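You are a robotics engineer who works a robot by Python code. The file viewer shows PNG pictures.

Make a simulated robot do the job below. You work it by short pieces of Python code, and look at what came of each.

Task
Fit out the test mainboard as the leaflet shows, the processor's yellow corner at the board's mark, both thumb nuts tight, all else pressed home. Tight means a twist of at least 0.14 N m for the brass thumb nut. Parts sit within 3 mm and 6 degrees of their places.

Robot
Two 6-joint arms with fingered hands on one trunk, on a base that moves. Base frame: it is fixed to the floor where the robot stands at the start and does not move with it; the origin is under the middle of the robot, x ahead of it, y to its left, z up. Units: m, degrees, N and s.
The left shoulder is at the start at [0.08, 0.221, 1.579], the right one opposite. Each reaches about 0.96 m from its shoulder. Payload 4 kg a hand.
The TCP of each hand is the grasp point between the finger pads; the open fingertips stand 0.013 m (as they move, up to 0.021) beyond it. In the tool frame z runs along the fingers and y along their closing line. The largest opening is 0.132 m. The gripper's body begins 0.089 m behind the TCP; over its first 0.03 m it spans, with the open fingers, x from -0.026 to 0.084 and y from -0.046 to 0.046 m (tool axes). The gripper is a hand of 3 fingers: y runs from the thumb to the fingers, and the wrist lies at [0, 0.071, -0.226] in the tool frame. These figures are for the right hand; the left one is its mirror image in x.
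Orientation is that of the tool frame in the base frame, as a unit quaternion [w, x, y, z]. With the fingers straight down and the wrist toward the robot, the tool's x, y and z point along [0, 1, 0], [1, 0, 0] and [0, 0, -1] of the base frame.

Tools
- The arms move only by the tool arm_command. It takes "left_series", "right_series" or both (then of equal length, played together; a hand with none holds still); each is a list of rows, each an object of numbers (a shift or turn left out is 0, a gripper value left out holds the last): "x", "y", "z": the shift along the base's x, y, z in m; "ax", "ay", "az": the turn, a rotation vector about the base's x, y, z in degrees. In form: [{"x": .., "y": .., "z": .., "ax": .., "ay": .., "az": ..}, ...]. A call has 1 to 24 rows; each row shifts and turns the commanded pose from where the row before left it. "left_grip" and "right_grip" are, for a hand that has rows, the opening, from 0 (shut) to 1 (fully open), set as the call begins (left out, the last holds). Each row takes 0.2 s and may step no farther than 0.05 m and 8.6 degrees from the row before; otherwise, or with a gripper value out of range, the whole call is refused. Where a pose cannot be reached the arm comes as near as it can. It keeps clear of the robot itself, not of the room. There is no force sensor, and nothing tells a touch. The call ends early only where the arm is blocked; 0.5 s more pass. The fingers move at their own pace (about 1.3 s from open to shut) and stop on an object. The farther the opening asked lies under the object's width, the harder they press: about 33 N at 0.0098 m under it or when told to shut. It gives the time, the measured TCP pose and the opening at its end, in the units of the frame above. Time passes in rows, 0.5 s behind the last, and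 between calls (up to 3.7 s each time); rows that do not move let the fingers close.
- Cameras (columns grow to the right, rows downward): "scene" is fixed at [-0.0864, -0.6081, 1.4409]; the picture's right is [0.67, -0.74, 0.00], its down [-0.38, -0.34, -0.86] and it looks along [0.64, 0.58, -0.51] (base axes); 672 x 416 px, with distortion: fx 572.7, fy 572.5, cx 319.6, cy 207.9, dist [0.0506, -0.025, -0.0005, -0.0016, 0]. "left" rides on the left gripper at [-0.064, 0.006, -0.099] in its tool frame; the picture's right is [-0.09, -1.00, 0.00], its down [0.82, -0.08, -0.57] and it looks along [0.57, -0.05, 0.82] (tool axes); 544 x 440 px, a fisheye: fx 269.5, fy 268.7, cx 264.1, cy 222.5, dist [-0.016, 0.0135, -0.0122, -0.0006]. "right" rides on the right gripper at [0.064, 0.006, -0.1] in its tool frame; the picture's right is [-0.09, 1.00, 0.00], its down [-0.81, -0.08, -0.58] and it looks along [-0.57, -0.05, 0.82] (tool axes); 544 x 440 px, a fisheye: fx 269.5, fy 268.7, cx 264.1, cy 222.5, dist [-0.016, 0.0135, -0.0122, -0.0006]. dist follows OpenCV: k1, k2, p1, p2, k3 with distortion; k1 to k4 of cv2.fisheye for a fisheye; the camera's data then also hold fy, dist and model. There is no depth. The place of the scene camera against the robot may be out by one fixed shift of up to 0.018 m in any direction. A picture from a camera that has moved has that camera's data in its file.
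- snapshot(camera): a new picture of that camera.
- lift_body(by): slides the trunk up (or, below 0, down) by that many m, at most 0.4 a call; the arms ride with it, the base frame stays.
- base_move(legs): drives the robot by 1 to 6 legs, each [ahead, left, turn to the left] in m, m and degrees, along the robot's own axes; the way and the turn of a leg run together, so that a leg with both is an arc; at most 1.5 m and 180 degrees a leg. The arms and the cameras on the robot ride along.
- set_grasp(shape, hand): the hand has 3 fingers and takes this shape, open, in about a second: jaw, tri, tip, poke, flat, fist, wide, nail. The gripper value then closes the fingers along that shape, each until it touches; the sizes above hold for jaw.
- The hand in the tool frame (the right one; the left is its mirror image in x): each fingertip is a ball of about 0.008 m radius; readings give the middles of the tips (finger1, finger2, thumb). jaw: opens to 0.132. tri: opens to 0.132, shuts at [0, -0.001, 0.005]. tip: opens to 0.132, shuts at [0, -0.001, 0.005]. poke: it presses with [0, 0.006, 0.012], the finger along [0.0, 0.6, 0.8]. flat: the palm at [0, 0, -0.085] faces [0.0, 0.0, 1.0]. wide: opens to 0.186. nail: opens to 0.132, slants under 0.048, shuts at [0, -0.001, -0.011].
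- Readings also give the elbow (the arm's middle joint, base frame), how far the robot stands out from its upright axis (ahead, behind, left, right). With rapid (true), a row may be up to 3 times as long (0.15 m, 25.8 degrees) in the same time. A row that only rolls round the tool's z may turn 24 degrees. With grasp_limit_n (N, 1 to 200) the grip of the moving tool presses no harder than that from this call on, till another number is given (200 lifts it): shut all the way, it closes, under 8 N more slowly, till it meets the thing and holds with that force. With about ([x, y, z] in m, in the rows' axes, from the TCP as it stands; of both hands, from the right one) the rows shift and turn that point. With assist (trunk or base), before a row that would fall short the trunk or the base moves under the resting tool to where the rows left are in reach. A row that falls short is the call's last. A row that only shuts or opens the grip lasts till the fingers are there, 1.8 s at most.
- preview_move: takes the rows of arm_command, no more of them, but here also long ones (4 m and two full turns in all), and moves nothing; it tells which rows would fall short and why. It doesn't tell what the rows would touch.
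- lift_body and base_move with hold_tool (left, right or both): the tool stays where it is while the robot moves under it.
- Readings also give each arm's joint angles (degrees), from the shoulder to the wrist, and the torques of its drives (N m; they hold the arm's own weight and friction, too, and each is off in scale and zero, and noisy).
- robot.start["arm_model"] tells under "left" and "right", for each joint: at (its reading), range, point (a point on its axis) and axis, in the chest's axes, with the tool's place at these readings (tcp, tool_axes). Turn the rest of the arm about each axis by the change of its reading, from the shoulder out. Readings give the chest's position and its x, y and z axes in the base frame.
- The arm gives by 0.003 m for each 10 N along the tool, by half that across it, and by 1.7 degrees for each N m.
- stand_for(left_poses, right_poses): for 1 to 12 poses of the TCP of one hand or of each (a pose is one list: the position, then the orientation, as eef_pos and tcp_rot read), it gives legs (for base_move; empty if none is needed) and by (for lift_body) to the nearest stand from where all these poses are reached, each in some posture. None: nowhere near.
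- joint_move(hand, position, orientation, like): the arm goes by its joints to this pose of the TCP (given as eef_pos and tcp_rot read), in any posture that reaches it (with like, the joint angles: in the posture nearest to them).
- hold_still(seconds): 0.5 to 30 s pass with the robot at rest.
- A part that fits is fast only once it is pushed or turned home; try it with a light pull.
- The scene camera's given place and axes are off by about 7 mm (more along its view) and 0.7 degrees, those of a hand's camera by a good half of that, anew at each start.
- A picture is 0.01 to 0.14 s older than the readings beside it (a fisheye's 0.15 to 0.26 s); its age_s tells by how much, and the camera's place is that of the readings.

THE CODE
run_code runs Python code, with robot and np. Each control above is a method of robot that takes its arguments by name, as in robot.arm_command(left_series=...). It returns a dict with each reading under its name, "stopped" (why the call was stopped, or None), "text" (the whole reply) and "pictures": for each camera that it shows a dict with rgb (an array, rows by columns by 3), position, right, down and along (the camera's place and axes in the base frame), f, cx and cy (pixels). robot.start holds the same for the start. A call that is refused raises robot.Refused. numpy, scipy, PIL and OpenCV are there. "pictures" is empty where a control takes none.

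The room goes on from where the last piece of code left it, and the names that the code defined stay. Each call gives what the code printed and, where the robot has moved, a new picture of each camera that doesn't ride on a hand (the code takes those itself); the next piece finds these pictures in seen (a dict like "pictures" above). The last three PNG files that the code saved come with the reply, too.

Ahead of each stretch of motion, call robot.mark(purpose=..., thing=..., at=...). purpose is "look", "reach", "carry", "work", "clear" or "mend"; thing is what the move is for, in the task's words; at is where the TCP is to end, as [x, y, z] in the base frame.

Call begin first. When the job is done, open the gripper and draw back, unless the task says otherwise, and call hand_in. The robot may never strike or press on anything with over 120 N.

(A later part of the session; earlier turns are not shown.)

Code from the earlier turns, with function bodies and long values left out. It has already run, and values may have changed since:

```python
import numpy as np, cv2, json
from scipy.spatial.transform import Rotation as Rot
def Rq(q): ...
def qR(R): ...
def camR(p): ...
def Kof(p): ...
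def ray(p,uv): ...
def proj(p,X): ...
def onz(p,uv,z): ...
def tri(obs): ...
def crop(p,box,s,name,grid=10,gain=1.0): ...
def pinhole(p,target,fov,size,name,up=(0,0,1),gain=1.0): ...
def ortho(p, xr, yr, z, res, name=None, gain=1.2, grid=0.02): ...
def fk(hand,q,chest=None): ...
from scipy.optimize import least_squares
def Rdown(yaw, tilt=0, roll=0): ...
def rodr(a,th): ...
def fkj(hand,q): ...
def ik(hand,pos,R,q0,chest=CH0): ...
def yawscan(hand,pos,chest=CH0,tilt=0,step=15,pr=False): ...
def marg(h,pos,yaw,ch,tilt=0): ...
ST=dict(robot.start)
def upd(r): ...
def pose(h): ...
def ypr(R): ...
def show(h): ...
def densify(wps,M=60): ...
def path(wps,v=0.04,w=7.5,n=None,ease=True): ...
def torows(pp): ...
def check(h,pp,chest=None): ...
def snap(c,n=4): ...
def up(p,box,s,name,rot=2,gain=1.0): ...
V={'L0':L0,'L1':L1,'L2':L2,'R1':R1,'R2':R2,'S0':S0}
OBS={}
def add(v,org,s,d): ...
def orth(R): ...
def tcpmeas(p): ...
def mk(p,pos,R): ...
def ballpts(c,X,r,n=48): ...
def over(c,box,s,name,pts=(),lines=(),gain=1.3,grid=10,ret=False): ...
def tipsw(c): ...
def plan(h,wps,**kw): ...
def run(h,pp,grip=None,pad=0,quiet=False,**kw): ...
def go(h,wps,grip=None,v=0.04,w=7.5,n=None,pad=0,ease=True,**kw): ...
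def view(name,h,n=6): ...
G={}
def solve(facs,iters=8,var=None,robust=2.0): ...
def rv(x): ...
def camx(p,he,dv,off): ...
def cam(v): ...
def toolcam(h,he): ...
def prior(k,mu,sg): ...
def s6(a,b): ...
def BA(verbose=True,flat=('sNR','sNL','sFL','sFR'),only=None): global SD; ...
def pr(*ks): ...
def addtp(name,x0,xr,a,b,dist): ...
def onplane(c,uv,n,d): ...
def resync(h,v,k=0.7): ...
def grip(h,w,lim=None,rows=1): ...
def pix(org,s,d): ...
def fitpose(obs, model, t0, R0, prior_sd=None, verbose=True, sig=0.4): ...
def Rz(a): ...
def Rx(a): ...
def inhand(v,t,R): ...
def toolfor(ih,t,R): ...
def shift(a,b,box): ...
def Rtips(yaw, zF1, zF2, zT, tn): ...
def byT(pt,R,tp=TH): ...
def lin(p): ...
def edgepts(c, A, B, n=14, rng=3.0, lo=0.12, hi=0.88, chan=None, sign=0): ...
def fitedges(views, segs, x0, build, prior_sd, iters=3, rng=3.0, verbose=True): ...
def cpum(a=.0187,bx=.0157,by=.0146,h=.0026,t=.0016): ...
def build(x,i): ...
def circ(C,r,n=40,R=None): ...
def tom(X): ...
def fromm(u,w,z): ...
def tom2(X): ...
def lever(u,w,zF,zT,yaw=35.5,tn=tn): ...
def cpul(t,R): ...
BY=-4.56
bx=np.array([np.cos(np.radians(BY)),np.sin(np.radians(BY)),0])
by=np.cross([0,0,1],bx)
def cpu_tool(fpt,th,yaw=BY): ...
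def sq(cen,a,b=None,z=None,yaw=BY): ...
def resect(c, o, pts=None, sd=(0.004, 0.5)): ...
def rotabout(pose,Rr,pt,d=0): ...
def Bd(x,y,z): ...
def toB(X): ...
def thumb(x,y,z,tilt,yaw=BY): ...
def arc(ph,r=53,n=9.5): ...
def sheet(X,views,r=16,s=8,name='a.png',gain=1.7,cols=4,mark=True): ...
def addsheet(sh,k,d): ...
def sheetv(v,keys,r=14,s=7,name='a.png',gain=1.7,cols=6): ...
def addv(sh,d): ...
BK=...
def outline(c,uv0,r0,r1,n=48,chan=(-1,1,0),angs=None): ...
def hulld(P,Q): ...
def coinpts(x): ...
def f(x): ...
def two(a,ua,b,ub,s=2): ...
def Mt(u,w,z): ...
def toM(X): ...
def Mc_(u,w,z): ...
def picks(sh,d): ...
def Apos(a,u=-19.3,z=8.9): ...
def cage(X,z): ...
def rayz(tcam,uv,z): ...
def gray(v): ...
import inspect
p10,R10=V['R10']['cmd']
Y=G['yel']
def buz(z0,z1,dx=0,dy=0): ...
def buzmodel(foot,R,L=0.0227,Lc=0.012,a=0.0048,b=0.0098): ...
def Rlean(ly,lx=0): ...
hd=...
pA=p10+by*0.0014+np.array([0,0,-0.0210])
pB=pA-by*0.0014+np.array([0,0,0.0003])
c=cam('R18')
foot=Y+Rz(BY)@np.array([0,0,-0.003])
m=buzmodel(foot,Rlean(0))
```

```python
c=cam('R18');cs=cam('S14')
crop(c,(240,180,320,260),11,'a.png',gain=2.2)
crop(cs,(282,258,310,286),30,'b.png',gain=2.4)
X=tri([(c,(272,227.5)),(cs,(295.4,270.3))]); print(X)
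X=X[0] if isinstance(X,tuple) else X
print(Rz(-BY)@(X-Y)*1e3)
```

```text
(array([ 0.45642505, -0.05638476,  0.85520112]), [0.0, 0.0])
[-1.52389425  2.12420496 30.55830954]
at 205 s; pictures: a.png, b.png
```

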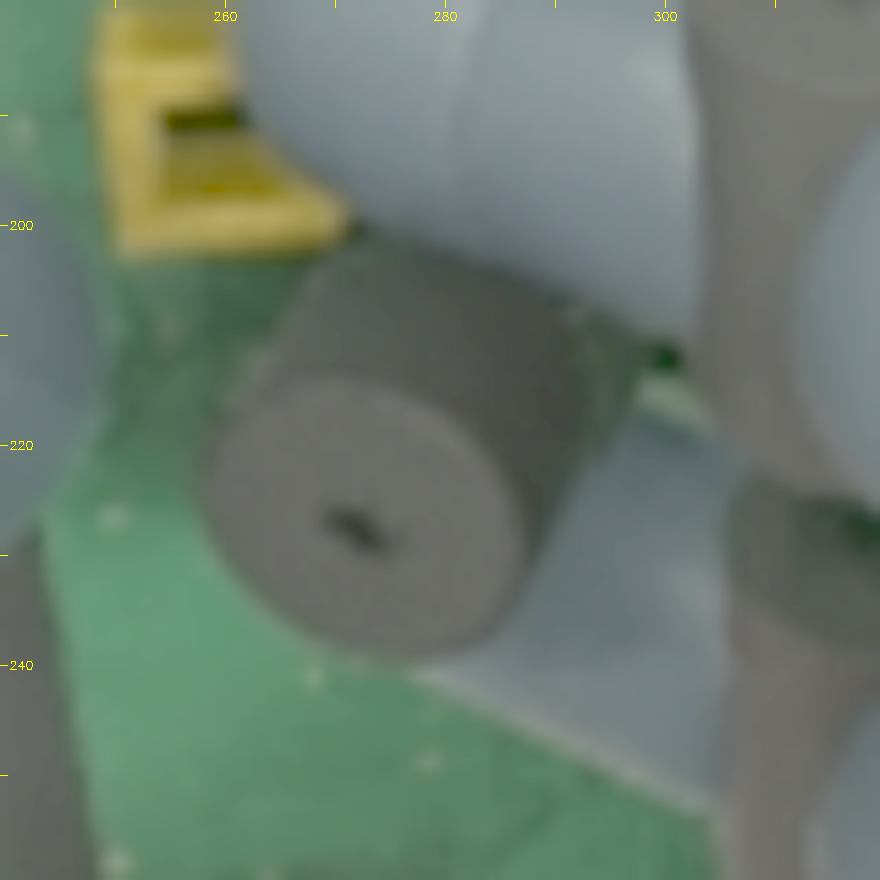

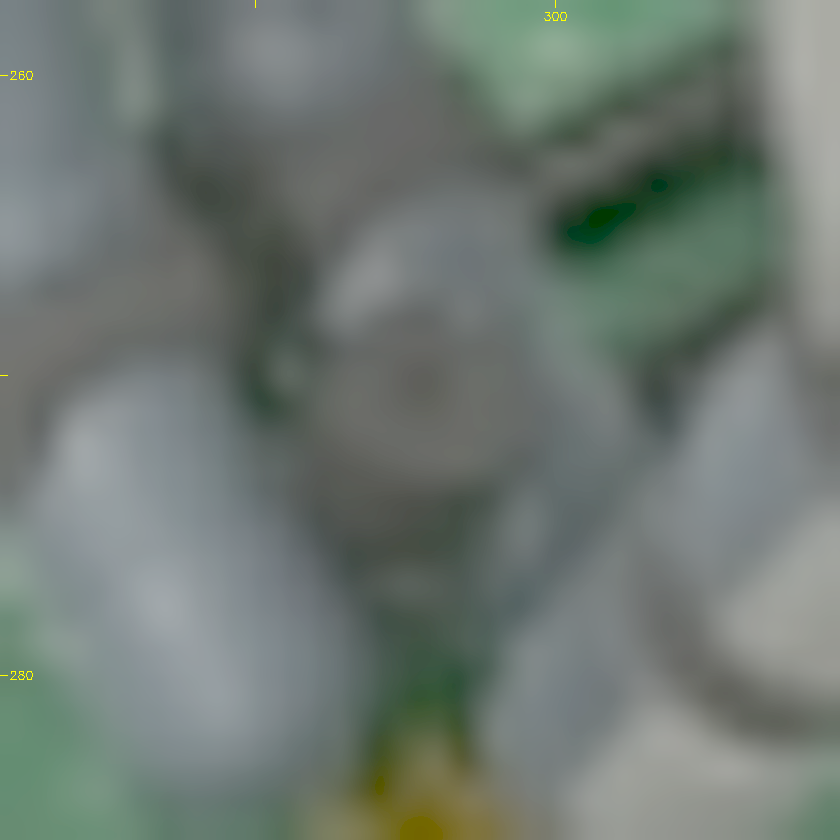

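```python
def fitcyl(c,rim,sides,top0,extra=[],r=0.006,ax0=(0,0)):
    o=c['position']; rr=ray(c,rim); rs=ray(c,sides) if len(sides) else np.zeros((0,3))
    def un(x):
        a=np.array([x[3],x[4],1.]);return x[:3],a/np.linalg.norm(a)
    def f(x):
        t,a=un(x); res=[]
        s=((t-o)@a)/(rr@a); P=o+rr*s[:,None]; res+=list((np.linalg.norm(P-t,axis=1)-r)/0.0002)
        for d in rs:
            n=np.cross(d,a);n/=np.linalg.norm(n);res.append((abs((t-o)@n)-r)/0.0002)
        for cc,uv,sg in extra: res+=list((proj(cc,t[None])[0]-uv)/sg)
        return np.array(res)
    s=least_squares(f,np.r_[top0,ax0],x_scale=[1e-3]*3+[.05]*2)
    sd=np.sqrt(np.diag(np.linalg.pinv(s.jac.T@s.jac)))
    t,a=un(s.x);return t,a,sd,s.fun
rim=[(257.7,223),(262,216.5),(270,214.2),(278,216.2),(284,221.5),(287.2,230),(284,237),(276,239.6),(267,237.3),(260.3,231)]
sides=[(261,215.5),(265.5,207.5),(269.5,201.5),(289,228),(292.5,221.5),(297.5,213)]
t,a,sd,res=fitcyl(c,rim,sides,X,[(cs,(295.6,270.6),0.5)],ax0=(0,-.5))
ab=Rz(-BY)@a
print(Rz(-BY)@(t-Y)*1e3,ab,np.degrees(np.arctan2(ab[1],ab[2])),np.degrees(np.arctan2(ab[0],ab[2])),sd,res.round(1))
tt,Rt=c['tcp']; print('tool top',Rt.T@(t-tt)*1e3,'axis',Rt.T@a, 'foot',Rt.T@(t-0.0227*a-tt)*1e3)
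ly=np.degrees(np.arctan2(ab[1],ab[2]));lx=np.degrees(np.arctan2(ab[0],ab[2]))
m=buzmodel(t-0.0227*a,Rlean(ly,lx))
over(c,(240,170,330,260),10,'a.png',lines=m,gain=2.2)
over(cs,(282,258,310,286),30,'b.png',lines=m,gain=2.4)
crop(c,(150,100,450,330),3,'c.png',gain=1.6)
```

```text
[-2.95423839  2.26090492 32.37618994] [ 0.00096491 -0.35734559  0.93397173] -20.937279203067952 0.05919356471585412 [4.71560348e-04 9.30165311e-05 6.55047484e-04 1.97060670e-02 1.59820040e-02] [-0.  -1.1 -0.2  0.8  0.2  0.1  0.2  0.3  0.5 -0.3  0.3  1.6  1.6 -0.3  0.3  2.1 -1.8 -1.8]
tool top [  2.58675329   6.86503462 -14.55486536] axis [-3.60535391e-04 -3.62116334e-01 -9.32132840e-01] foot [ 2.59493744 15.08507539  6.6045501 ]
at 205 s; pictures: a.png, b.png, c.png
```

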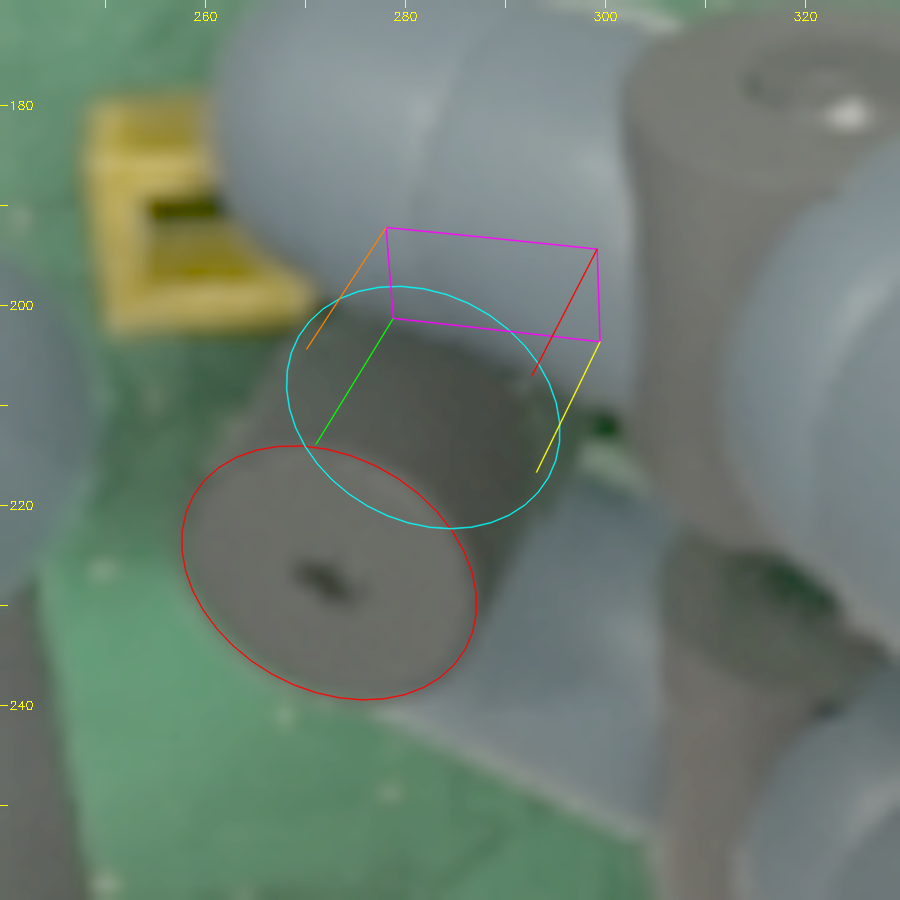

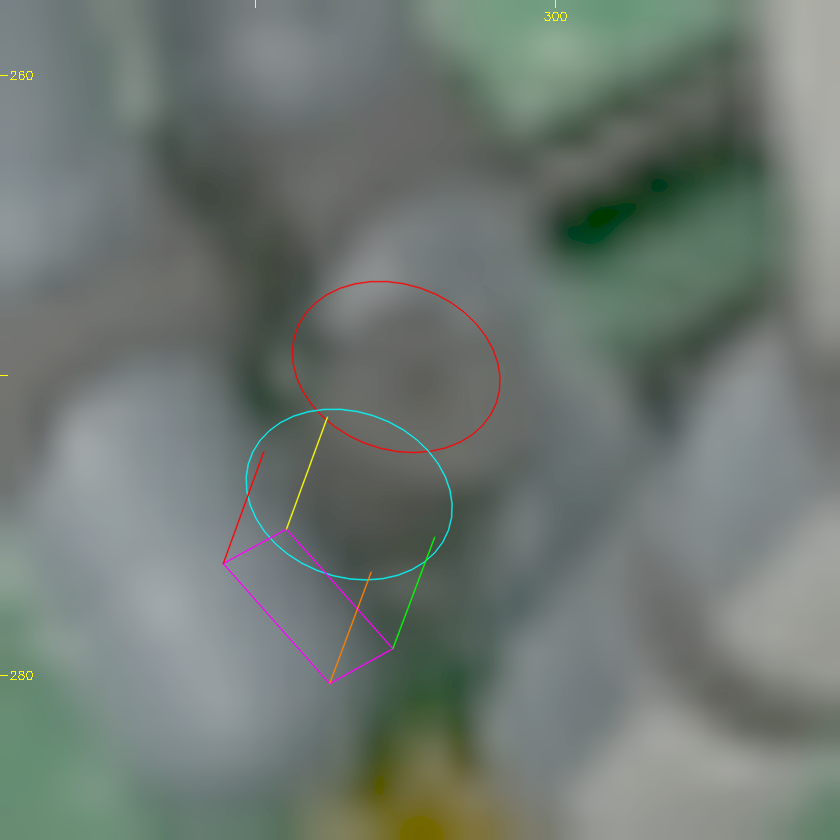

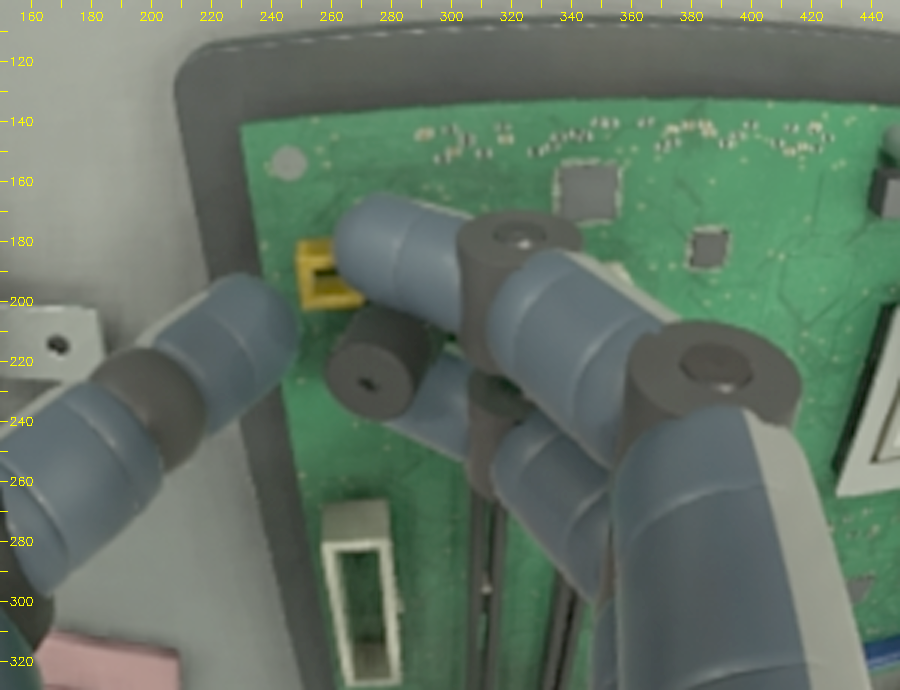

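```python
upd(robot.hold_still(seconds=2.0))
view('R19','right',n=10); V['S15']=snap('scene',16); G['dv_S15']=G['dv_S0']
print(shift(V['R18'],V['R19'],(255,205,295,243)),shift(V['R18'],V['R19'],(225,135,260,205)))
print(ST['right_fingertips'],ST['right_eef_pos'])
crop(cam('R19'),(240,160,350,270),8,'a.png',gain=2.2)
crop(cam('S15'),(272,250,322,300),18,'b.png',gain=2.4)
crop(cam('S15'),(250,190,350,310),7,'c.png',gain=1.8)
```

```text
(array([-2.48, -1.  ], dtype=float32), 0.949) (array([-0.07, -0.21], dtype=float32), 0.992)
[[0.0121, 0.0109, 0.0054], [-0.0121, 0.0114, 0.0056], [0.0003, -0.0119, 0.0035]] [0.4569, -0.0631, 0.8433]
at 207 s; pictures: scene, a.png, b.png, c.png
```

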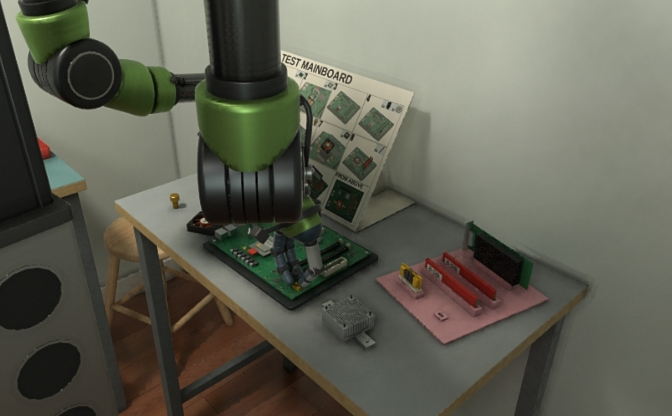

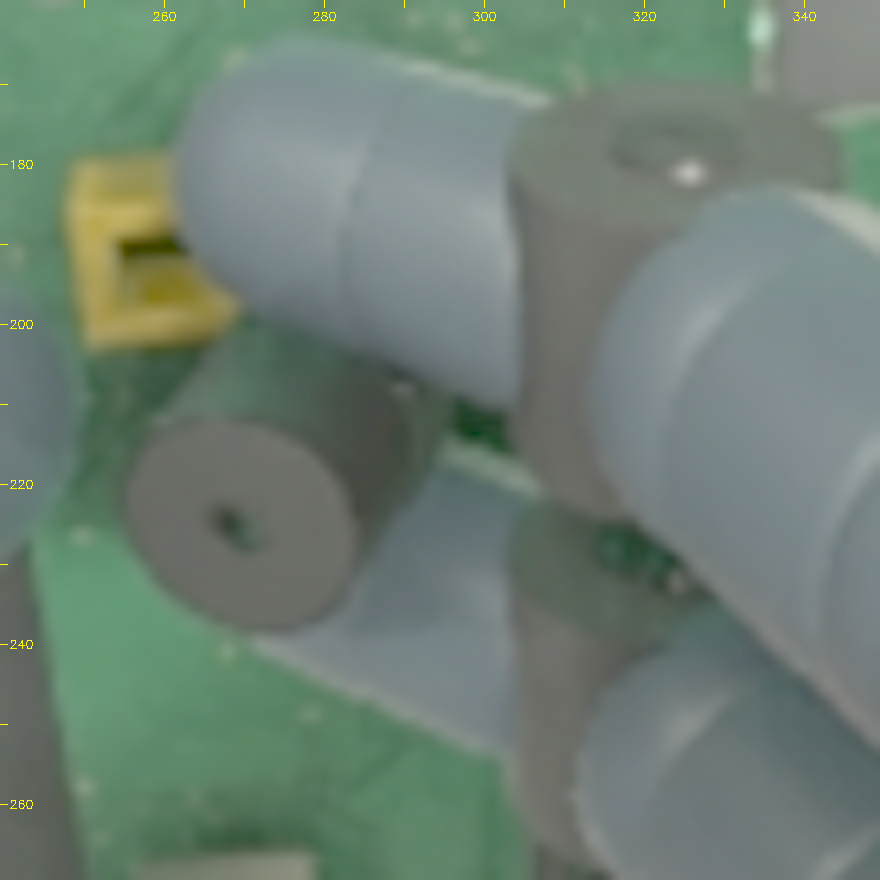

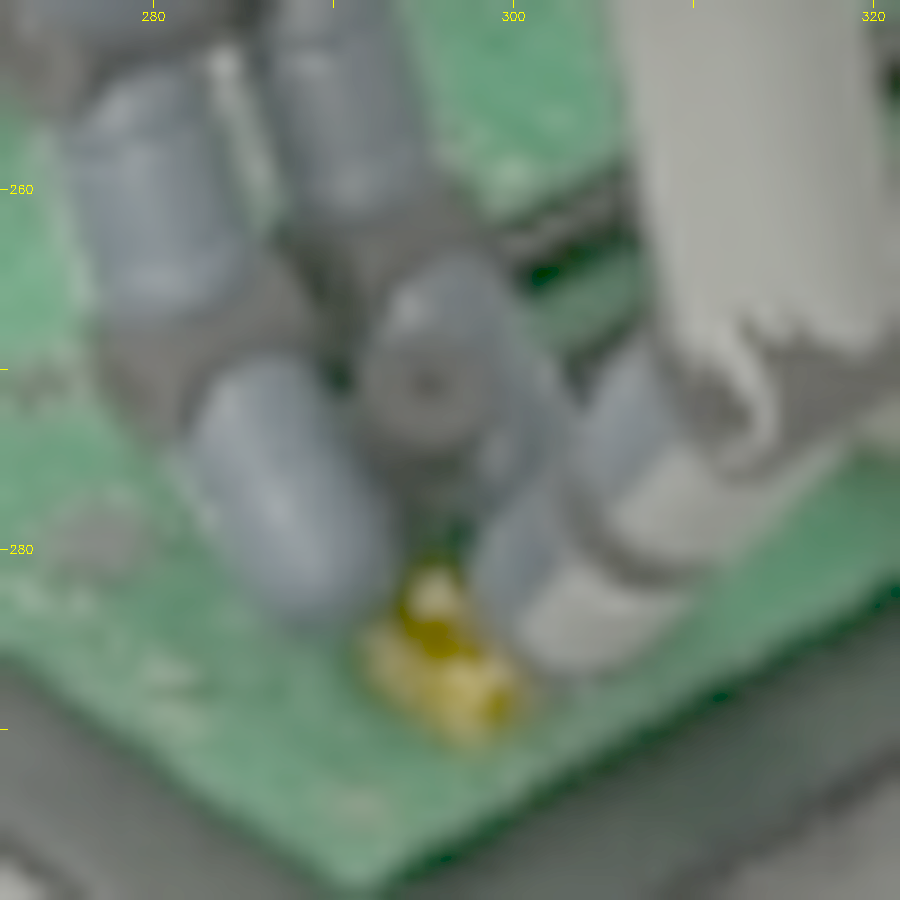

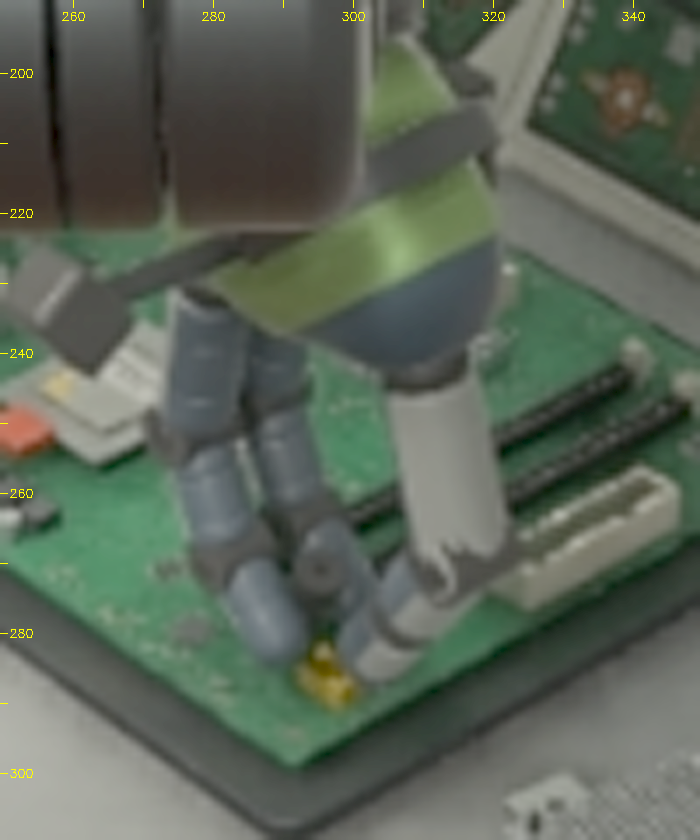

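```python
c19=cam('R19')
crop(c19,(245,190,305,250),15,'a.png',gain=2.4)
def fingerfit(c,pts,x0,r=None):
    pass
tt,Rt=c19['tcp']
tips=np.array(ST['right_fingertips'])
def capsule(c,tip,sl,r,L=0.03):
    d=np.array([0,np.cos(np.radians(sl)),-np.sin(np.radians(sl))]); tt,Rt=c['tcp']
    ls=[]
    for s in (0,0.012,L):
        C=tt+Rt@(tip+d*s); v=C-c['position'];v/=np.linalg.norm(v)
        u=np.cross(v,[0,0,1]);u/=np.linalg.norm(u);w=np.cross(v,u);t=np.linspace(0,2*np.pi,40)
        ls.append(C+r*(np.outer(np.cos(t),u)+np.outer(np.sin(t),w)))
    return ls
ls=capsule(c19,tips[0],35,0.0075,0.024)+capsule(c19,tips[1],35,0.0075,0.024)
over(c19,(240,150,360,270),8,'b.png',lines=ls,gain=2)
cs=cam('S15'); cs2=dict(cs)
over(cs,(272,250,322,300),18,'c.png',lines=ls,gain=2.4)
```

```text
at 207 s; pictures: a.png, b.png, c.png
```

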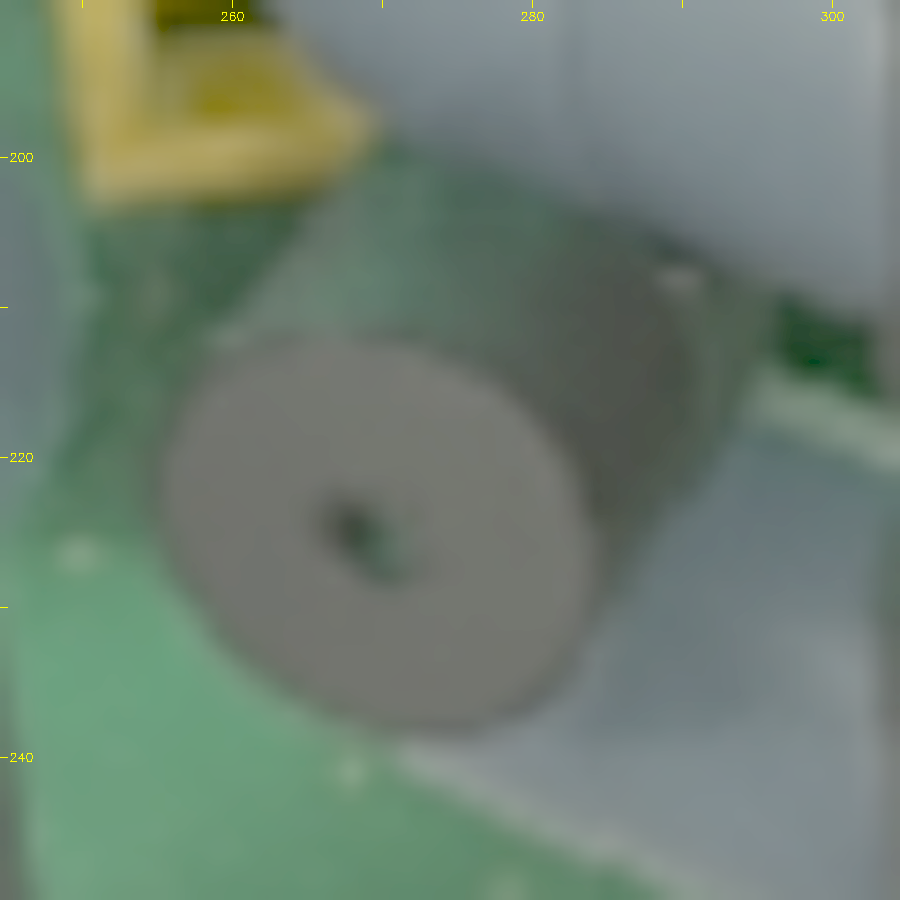

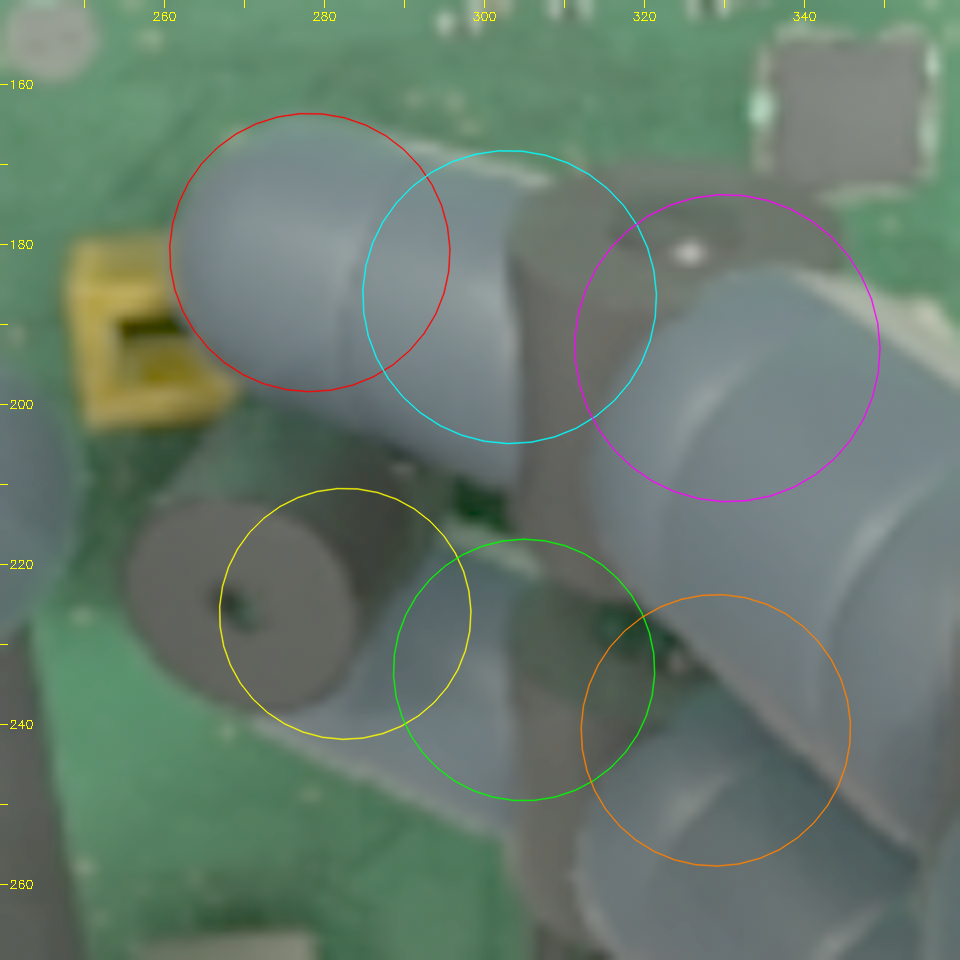

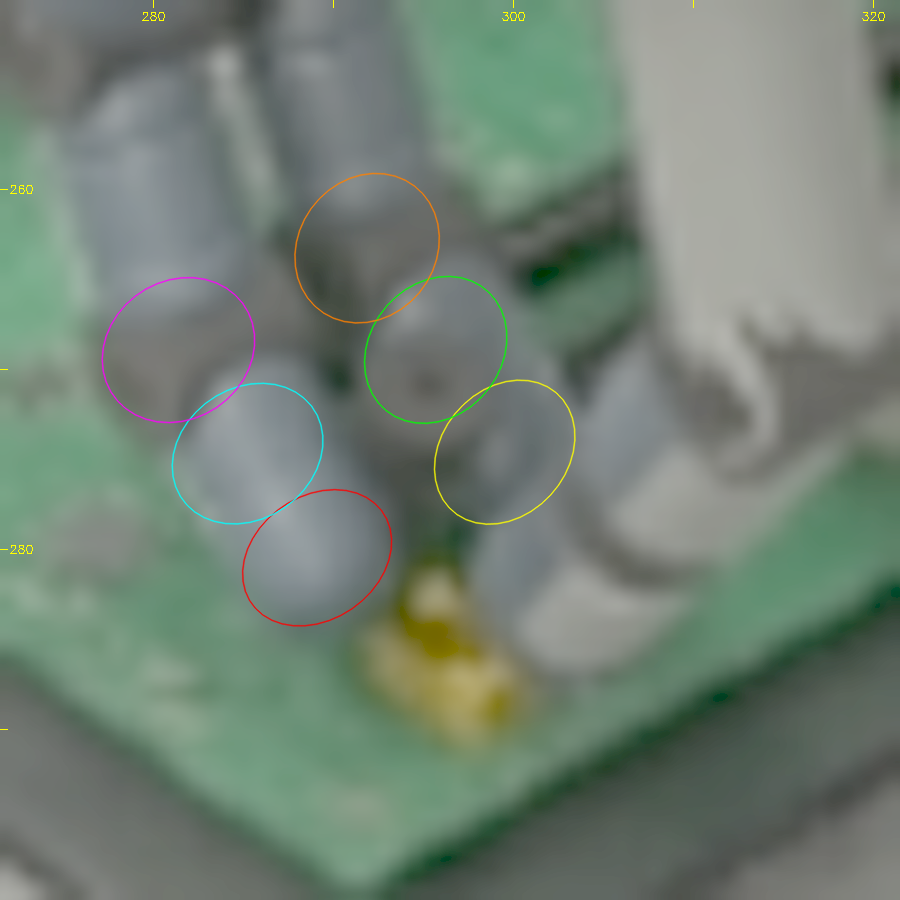

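```python
def P_(org,s,l): return [(org[0]+x/s-.5,org[1]+y/s-.5) for x,y in l]
rim19=P_((245,190),15,[(158,480),(190,390),(250,348),(330,337),(430,350),(520,405),(575,480),(597,570),(575,670),(510,725),(440,738),(330,720),(230,650),(175,560)])
sd19=P_((245,190),15,[(240,310),(300,230),(340,180),(630,580),(690,490),(750,390)])
def fitcyl_tool(c,rim,sides,x0=None,r=0.006,xs=0.0004,xc=0.0,ax_sd=0.1):
    tt,Rt=c['tcp'];o=Rt.T@(c['position']-tt); rr=ray(c,rim)@Rt; rs=ray(c,sides)@Rt if len(sides) else np.zeros((0,3))
    def un(x):
        a=np.array([x[3],x[4],-1.]);return x[:3],a/np.linalg.norm(a)
    def f(x):
        t,a=un(x); res=[]; r_=x[5]
        s=((t-o)@a)/(rr@a); P=o+rr*s[:,None]; res+=list((np.linalg.norm(P-t,axis=1)-r_)/0.0002)
        for d in rs:
            n=np.cross(d,a);n/=np.linalg.norm(n);res.append((abs((t-o)@n)-r_)/0.0003)
        res+=[((t-0.012*a)[0]-xc)/xs,(r_-r)/0.0003,a[0]/ax_sd]
        return np.array(res)
    s=least_squares(f,np.r_[0,0.006,-0.012,0,-0.3,r] if x0 is None else x0,x_scale=[1e-3]*3+[.05]*2+[1e-3])
    t,a=un(s.x)
    print('top',(t*1e3).round(1),'shoulder',((t-.012*a)*1e3).round(1),'foot',((t-.0227*a)*1e3).round(1),'lean y %.1f x %.1f r %.2f'%(np.degrees(np.arctan2(a[1],-a[2])),np.degrees(np.arctan2(a[0],-a[2])),s.x[5]*1e3),'rms %.2f'%np.sqrt(np.mean(s.fun**2)))
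    return t,a
t18,a18=fitcyl_tool(cam('R18'),rim,sides)
t19,a19=fitcyl_tool(c19,rim19,sd19)
```

```text
top [  0.    6.8 -11.1] shoulder [ 0.1 11.1  0.1] foot [ 0.1 15.  10.1] lean y -21.0 x -0.2 r 6.29 rms 0.62
top [  0.7   5.8 -10.7] shoulder [ 0.1 10.3  0.4] foot [-0.4 14.4 10.3] lean y -22.3 x 3.1 r 6.41 rms 0.66
at 207 s; pictures: none, as the robot has not moved
```

```python
print(BK)
c=cam('R19')
vis=[k for k in BK if 20<proj(c,G[k][None])[0][0]<524 and 20<proj(c,G[k][None])[0][1]<420]
print(vis)
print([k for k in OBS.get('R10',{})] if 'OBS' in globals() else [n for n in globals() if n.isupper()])
for ph in (0,5,10,15,22):
    Rr=Rot.from_rotvec(-np.radians(ph)*bx).as_matrix()@R10
    p=Y+np.array([0,0,0.0])-Rr@np.array([0,0.014,0.010])
    for dz in (0,0.03):
        print(ph,dz,check('right',[(p,Rr)],chest=np.array(ST['chest position'])+[0,0,dz]))
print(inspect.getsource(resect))
crop(c,(100,60,500,380),2.5,'a.png',gain=1.5,grid=20)
```

```text
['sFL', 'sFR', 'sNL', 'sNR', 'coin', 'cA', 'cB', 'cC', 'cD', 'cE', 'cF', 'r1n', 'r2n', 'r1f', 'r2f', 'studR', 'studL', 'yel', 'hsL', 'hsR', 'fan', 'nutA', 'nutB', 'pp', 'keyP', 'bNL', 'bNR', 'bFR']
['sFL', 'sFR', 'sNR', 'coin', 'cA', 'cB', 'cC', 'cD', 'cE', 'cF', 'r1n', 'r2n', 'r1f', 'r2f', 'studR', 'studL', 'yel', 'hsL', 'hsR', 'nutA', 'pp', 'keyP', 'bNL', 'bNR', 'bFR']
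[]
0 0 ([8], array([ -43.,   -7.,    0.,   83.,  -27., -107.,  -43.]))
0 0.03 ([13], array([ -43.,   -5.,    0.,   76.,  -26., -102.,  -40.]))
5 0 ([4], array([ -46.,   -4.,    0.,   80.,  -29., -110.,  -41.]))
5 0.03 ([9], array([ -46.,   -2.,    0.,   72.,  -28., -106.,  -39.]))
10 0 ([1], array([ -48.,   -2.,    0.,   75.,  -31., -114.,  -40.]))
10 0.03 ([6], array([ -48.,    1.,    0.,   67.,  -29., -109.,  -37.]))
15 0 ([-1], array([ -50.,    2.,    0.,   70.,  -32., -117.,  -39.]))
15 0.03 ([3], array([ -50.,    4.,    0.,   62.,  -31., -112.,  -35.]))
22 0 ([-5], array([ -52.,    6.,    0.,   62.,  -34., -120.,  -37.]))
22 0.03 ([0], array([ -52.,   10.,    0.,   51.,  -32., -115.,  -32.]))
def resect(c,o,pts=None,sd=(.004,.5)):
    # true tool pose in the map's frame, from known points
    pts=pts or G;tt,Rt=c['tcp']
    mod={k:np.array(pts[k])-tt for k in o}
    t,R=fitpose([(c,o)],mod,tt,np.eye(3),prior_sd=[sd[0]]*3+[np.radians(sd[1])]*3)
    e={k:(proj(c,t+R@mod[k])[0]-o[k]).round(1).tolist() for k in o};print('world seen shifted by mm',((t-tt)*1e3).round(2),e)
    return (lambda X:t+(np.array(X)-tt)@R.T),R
at 207 s; pictures: a.png
```

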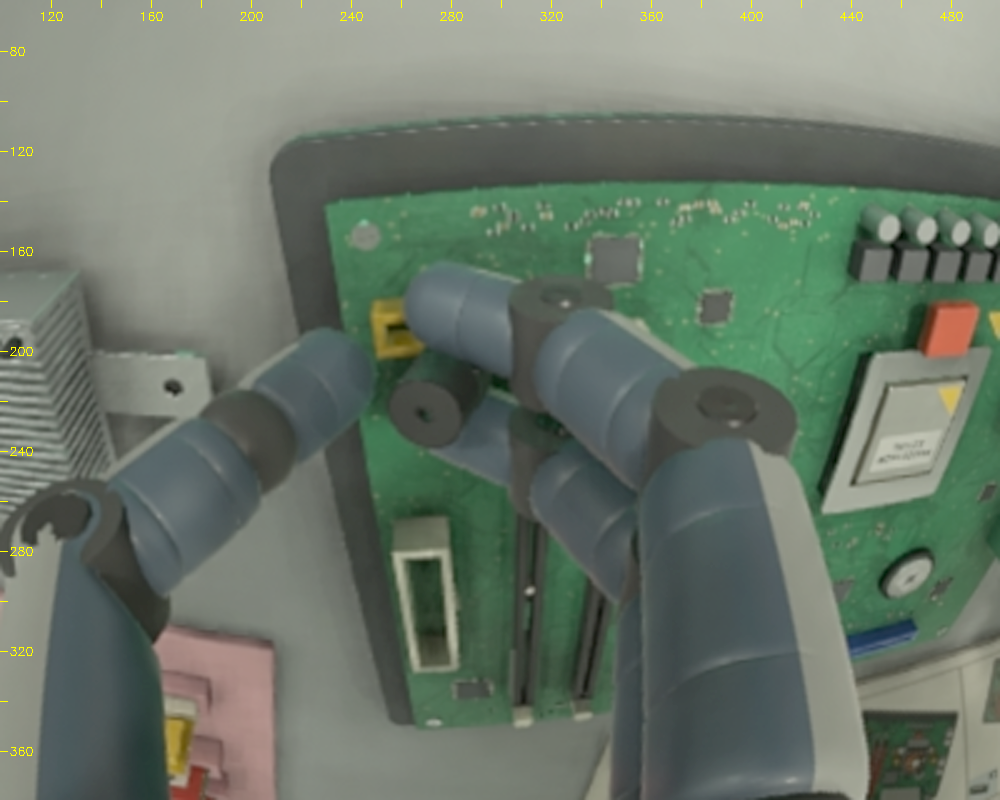

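```python
sh=sheetv('R19',['bNR','hsL','coin','cA','cB','cC','cD','cE','cF','r1f','r2f','bFR'],name='a.png')
over(c,(240,168,280,212),20,'b.png',lines=hd,gain=2)
```

```text
at 207 s; pictures: a.png, b.png
```

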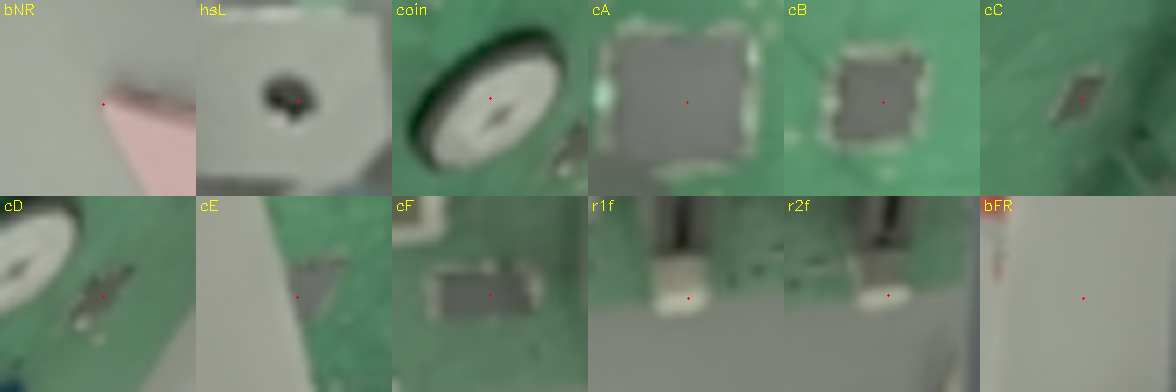

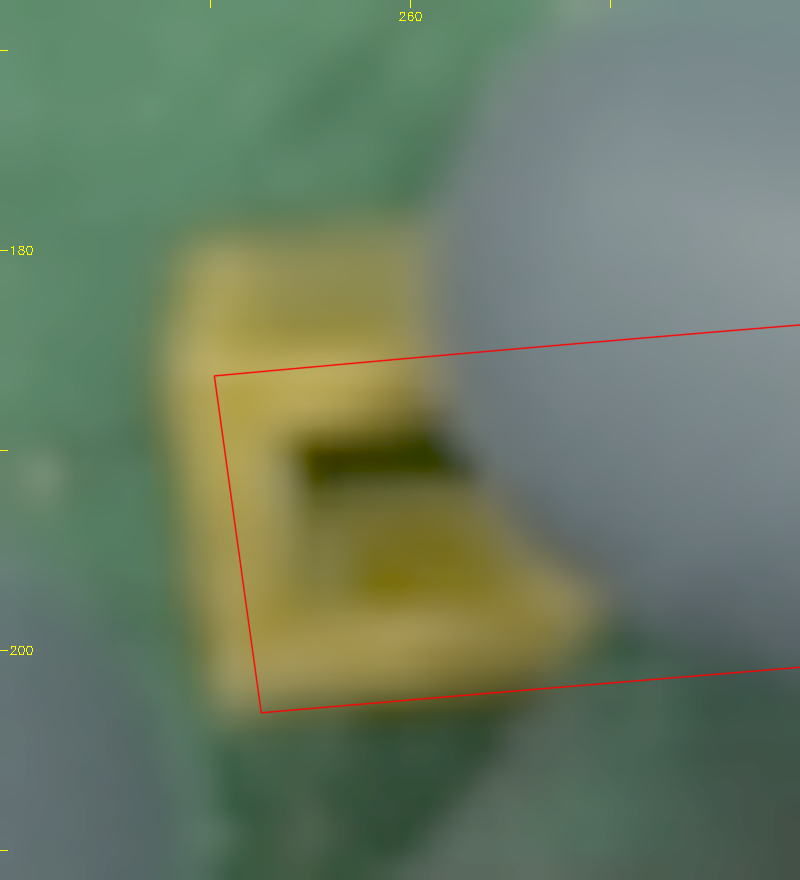

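```python
o=picks(sh,{'hsL':(290,98),'cA':(681,99),'cB':(877,98),'cC':(1079,100),'cD':(100,296),'cF':(484,295),'r1f':(681,300),'r2f':(885,296)})
W,Rw=resect(c,o)
tt,Rt=c['tcp']
def intool(X,c=c,W=W): return c['tcp'][1].T@(W(X)-c['tcp'][0])*1e3
print('header in tool',intool(Y), 'tcp-cmd',(tt-V['R19']['cmd'][0])*1e3)
Yw=W(Y)
for nm,uv in dict(oNR=(248,185),oFR=(250.2,203),iNR=(253.5,189.2),iFR=(254.7,198.2)).items():
    P=onz(c,uv,Yw[2]); print(nm,(Rz(-BY)@(np.ravel(P)-Yw)*1e3).round(2))
print('tool axes in board',Rz(-BY)@Rw.T@Rt)
# the same in R10/R11 where the whole header is seen?
for v in ['R9','R10','R11','R12','R13','R14']: print(v,V[v]['cmd'][0],V[v]['st']['right_width'],V[v]['st']['right_fingertips'])
```

```text
t [ 0.4566 -0.0636  0.8427] ypr [-0.08 -0.06 -0.06] sd [0.19 0.19 0.35] [0.12 0.15 0.07] rms px 0.09
world seen shifted by mm [-0.46 -0.49  0.13] {'hsL': [0.1, 0.0], 'cA': [-0.1, -0.1], 'cB': [0.1, 0.1], 'cC': [0.0, -0.1], 'cD': [0.0, 0.1], 'cF': [-0.1, 0.0], 'r1f': [0.2, -0.1], 'r2f': [-0.3, 0.1]}
header in tool [-0.02157837  4.13474554 17.76092818] tcp-cmd [ 0.5748612  -0.76014408  0.37966562]
oNR [-5.28 -7.63  0.  ]
oFR [ 4.92 -7.82  0.  ]
iNR [-2.72 -5.26  0.  ]
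iFR [ 2.38 -5.25  0.  ]
tool axes in board [[-9.99997555e-01 -1.13586213e-04 -2.20830647e-03]
 [-1.04408450e-04  9.99991360e-01 -4.15568980e-03]
 [ 2.20875942e-03 -4.15544908e-03 -9.99988927e-01]]
R9 [ 0.45643653 -0.06239897  0.84386685] 0.0021 [[0.0125, 0.0087, 0.0048], [-0.0121, 0.0082, 0.0048], [-0.0001, -0.011, 0.004]]
R10 [ 0.45643653 -0.06239897  0.86286685] 0.014 [[0.0115, 0.0148, 0.0049], [-0.0124, 0.0149, 0.0057], [-0.0008, -0.0162, 0.0048]]
R11 [ 0.4559897  -0.05910221  0.86586685] 0.0 [[0.0122, 0.0003, 0.0032], [-0.012, 0.0012, 0.003], [0.0003, 0.0008, 0.0001]]
R12 [ 0.4567897  -0.05910221  0.85336685] 0.0 [[0.0118, -0.0004, 0.0023], [-0.0121, -0.0013, 0.0024], [0.0006, 0.0028, -0.0004]]
R13 [ 0.4567897  -0.05950221  0.84886685] 0.0 [[0.0123, -0.0018, 0.0021], [-0.0121, -0.0013, 0.0024], [-0.0001, 0.0041, -0.0015]]
R14 [ 0.45643653 -0.06239897  0.86286685] 0.025 [[0.0119, 0.0215, 0.0052], [-0.0121, 0.0208, 0.005], [0.0, -0.0222, 0.0037]]
at 207 s; pictures: none, as the robot has not moved
```

```python
def Rph(ph): return Rot.from_rotvec(-np.radians(ph)*bx).as_matrix()@R10
print(Rz(-BY)@Rph(8)[:,2])
pH=pB-by*0.0061+np.array([0,0,-0.0025])
robot.mark(purpose='mend',thing='buzzer',at=pH.tolist())
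go('right',[(pH,Rph(8))],grip=0.0024,n=2,pad=1)
print(ST['right_fingertips'])
view('R20','right'); V['S16']=snap('scene',6); G['dv_S16']=G['dv_S0']
c=cam('R20')
crop(c,(235,170,315,250),11,'a.png',gain=2.2)
crop(cam('S16'),(272,250,322,300),18,'b.png',gain=2.4)
sh=sheetv('R20',['hsL','cA','cB','cC','cD','cF','r1f','r2f'],name='c.png')
```

```text
[-3.86438203e-19 -1.39173101e-01 -9.90268069e-01]
right t207.7 at [ 0.4578 -0.0688  0.8396] err mm [ 1.8 -0.3 -0.1] deg [-0.03  0.02 -0.04] w 0.0 q [-47.6, -2.3, 0.0, 77.4, -29.9, -113.3, -40.2] tau [-0.53, 5.75, -2.69, 7.69, -0.42, -0.71, 0.27] stopped None
[[0.0115, 0.0004, 0.0023], [-0.012, 0.0001, 0.0015], [0.0, 0.0009, -0.0009]]
at 208 s; pictures: scene, a.png, b.png, c.png
```

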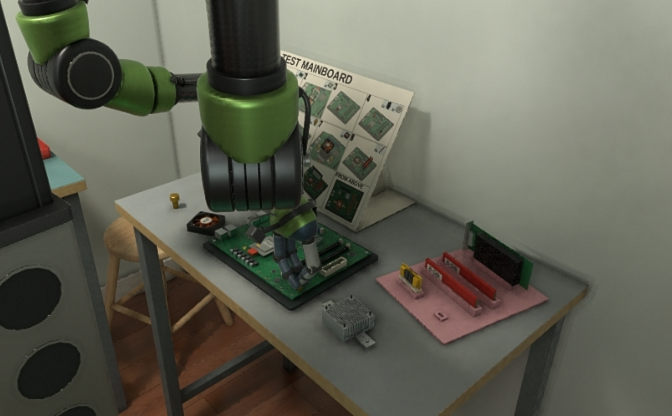

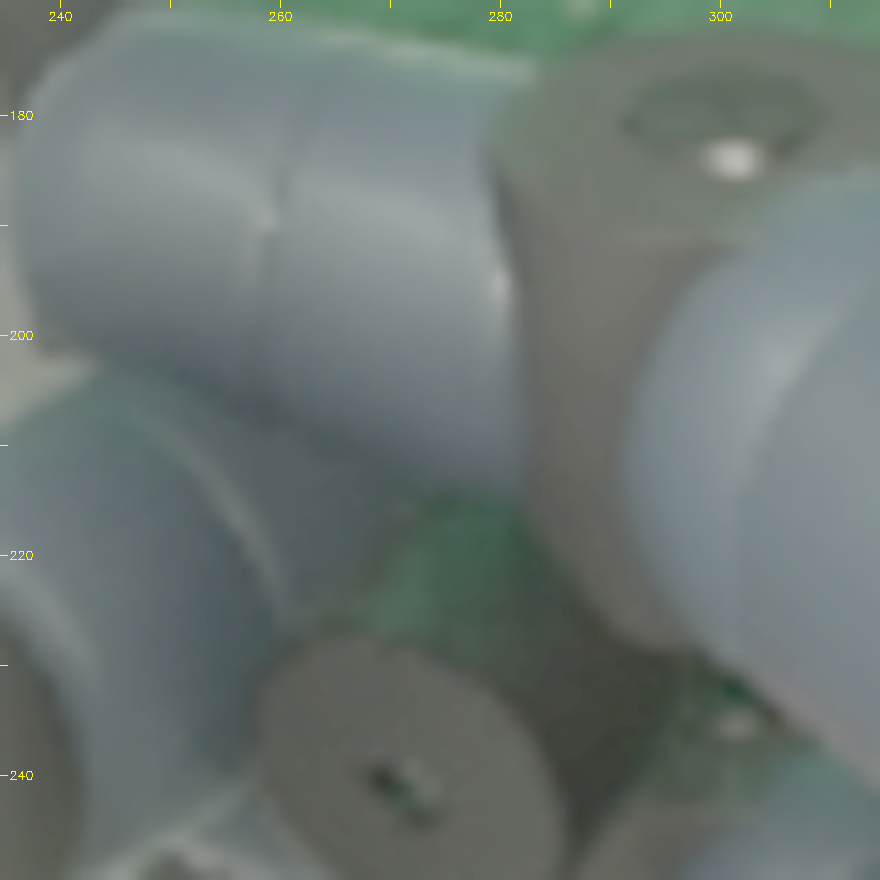

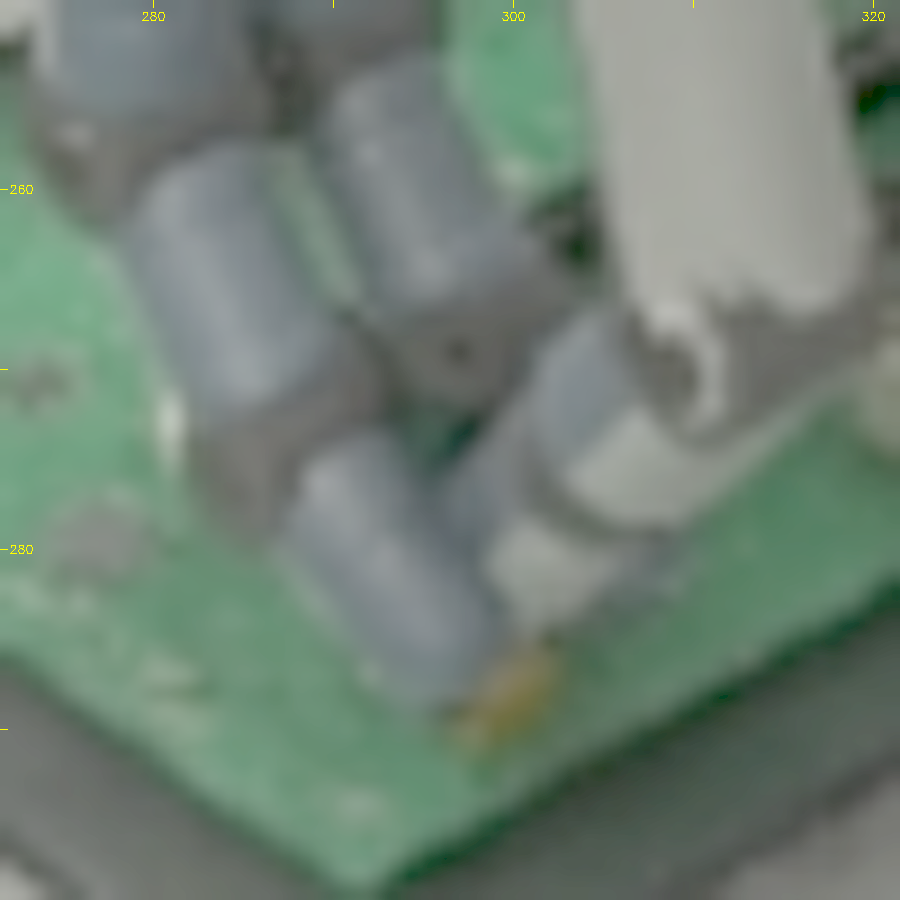

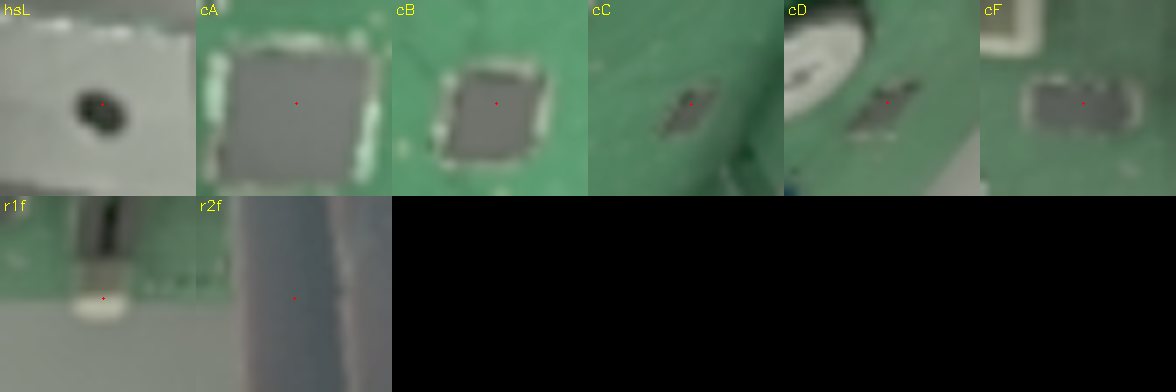

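```python
crop(c,(245,205,305,265),15,'a.png',gain=2.4)
crop(c,(180,140,380,320),5,'b.png',gain=1.8)
```

```text
at 208 s; pictures: a.png, b.png
```

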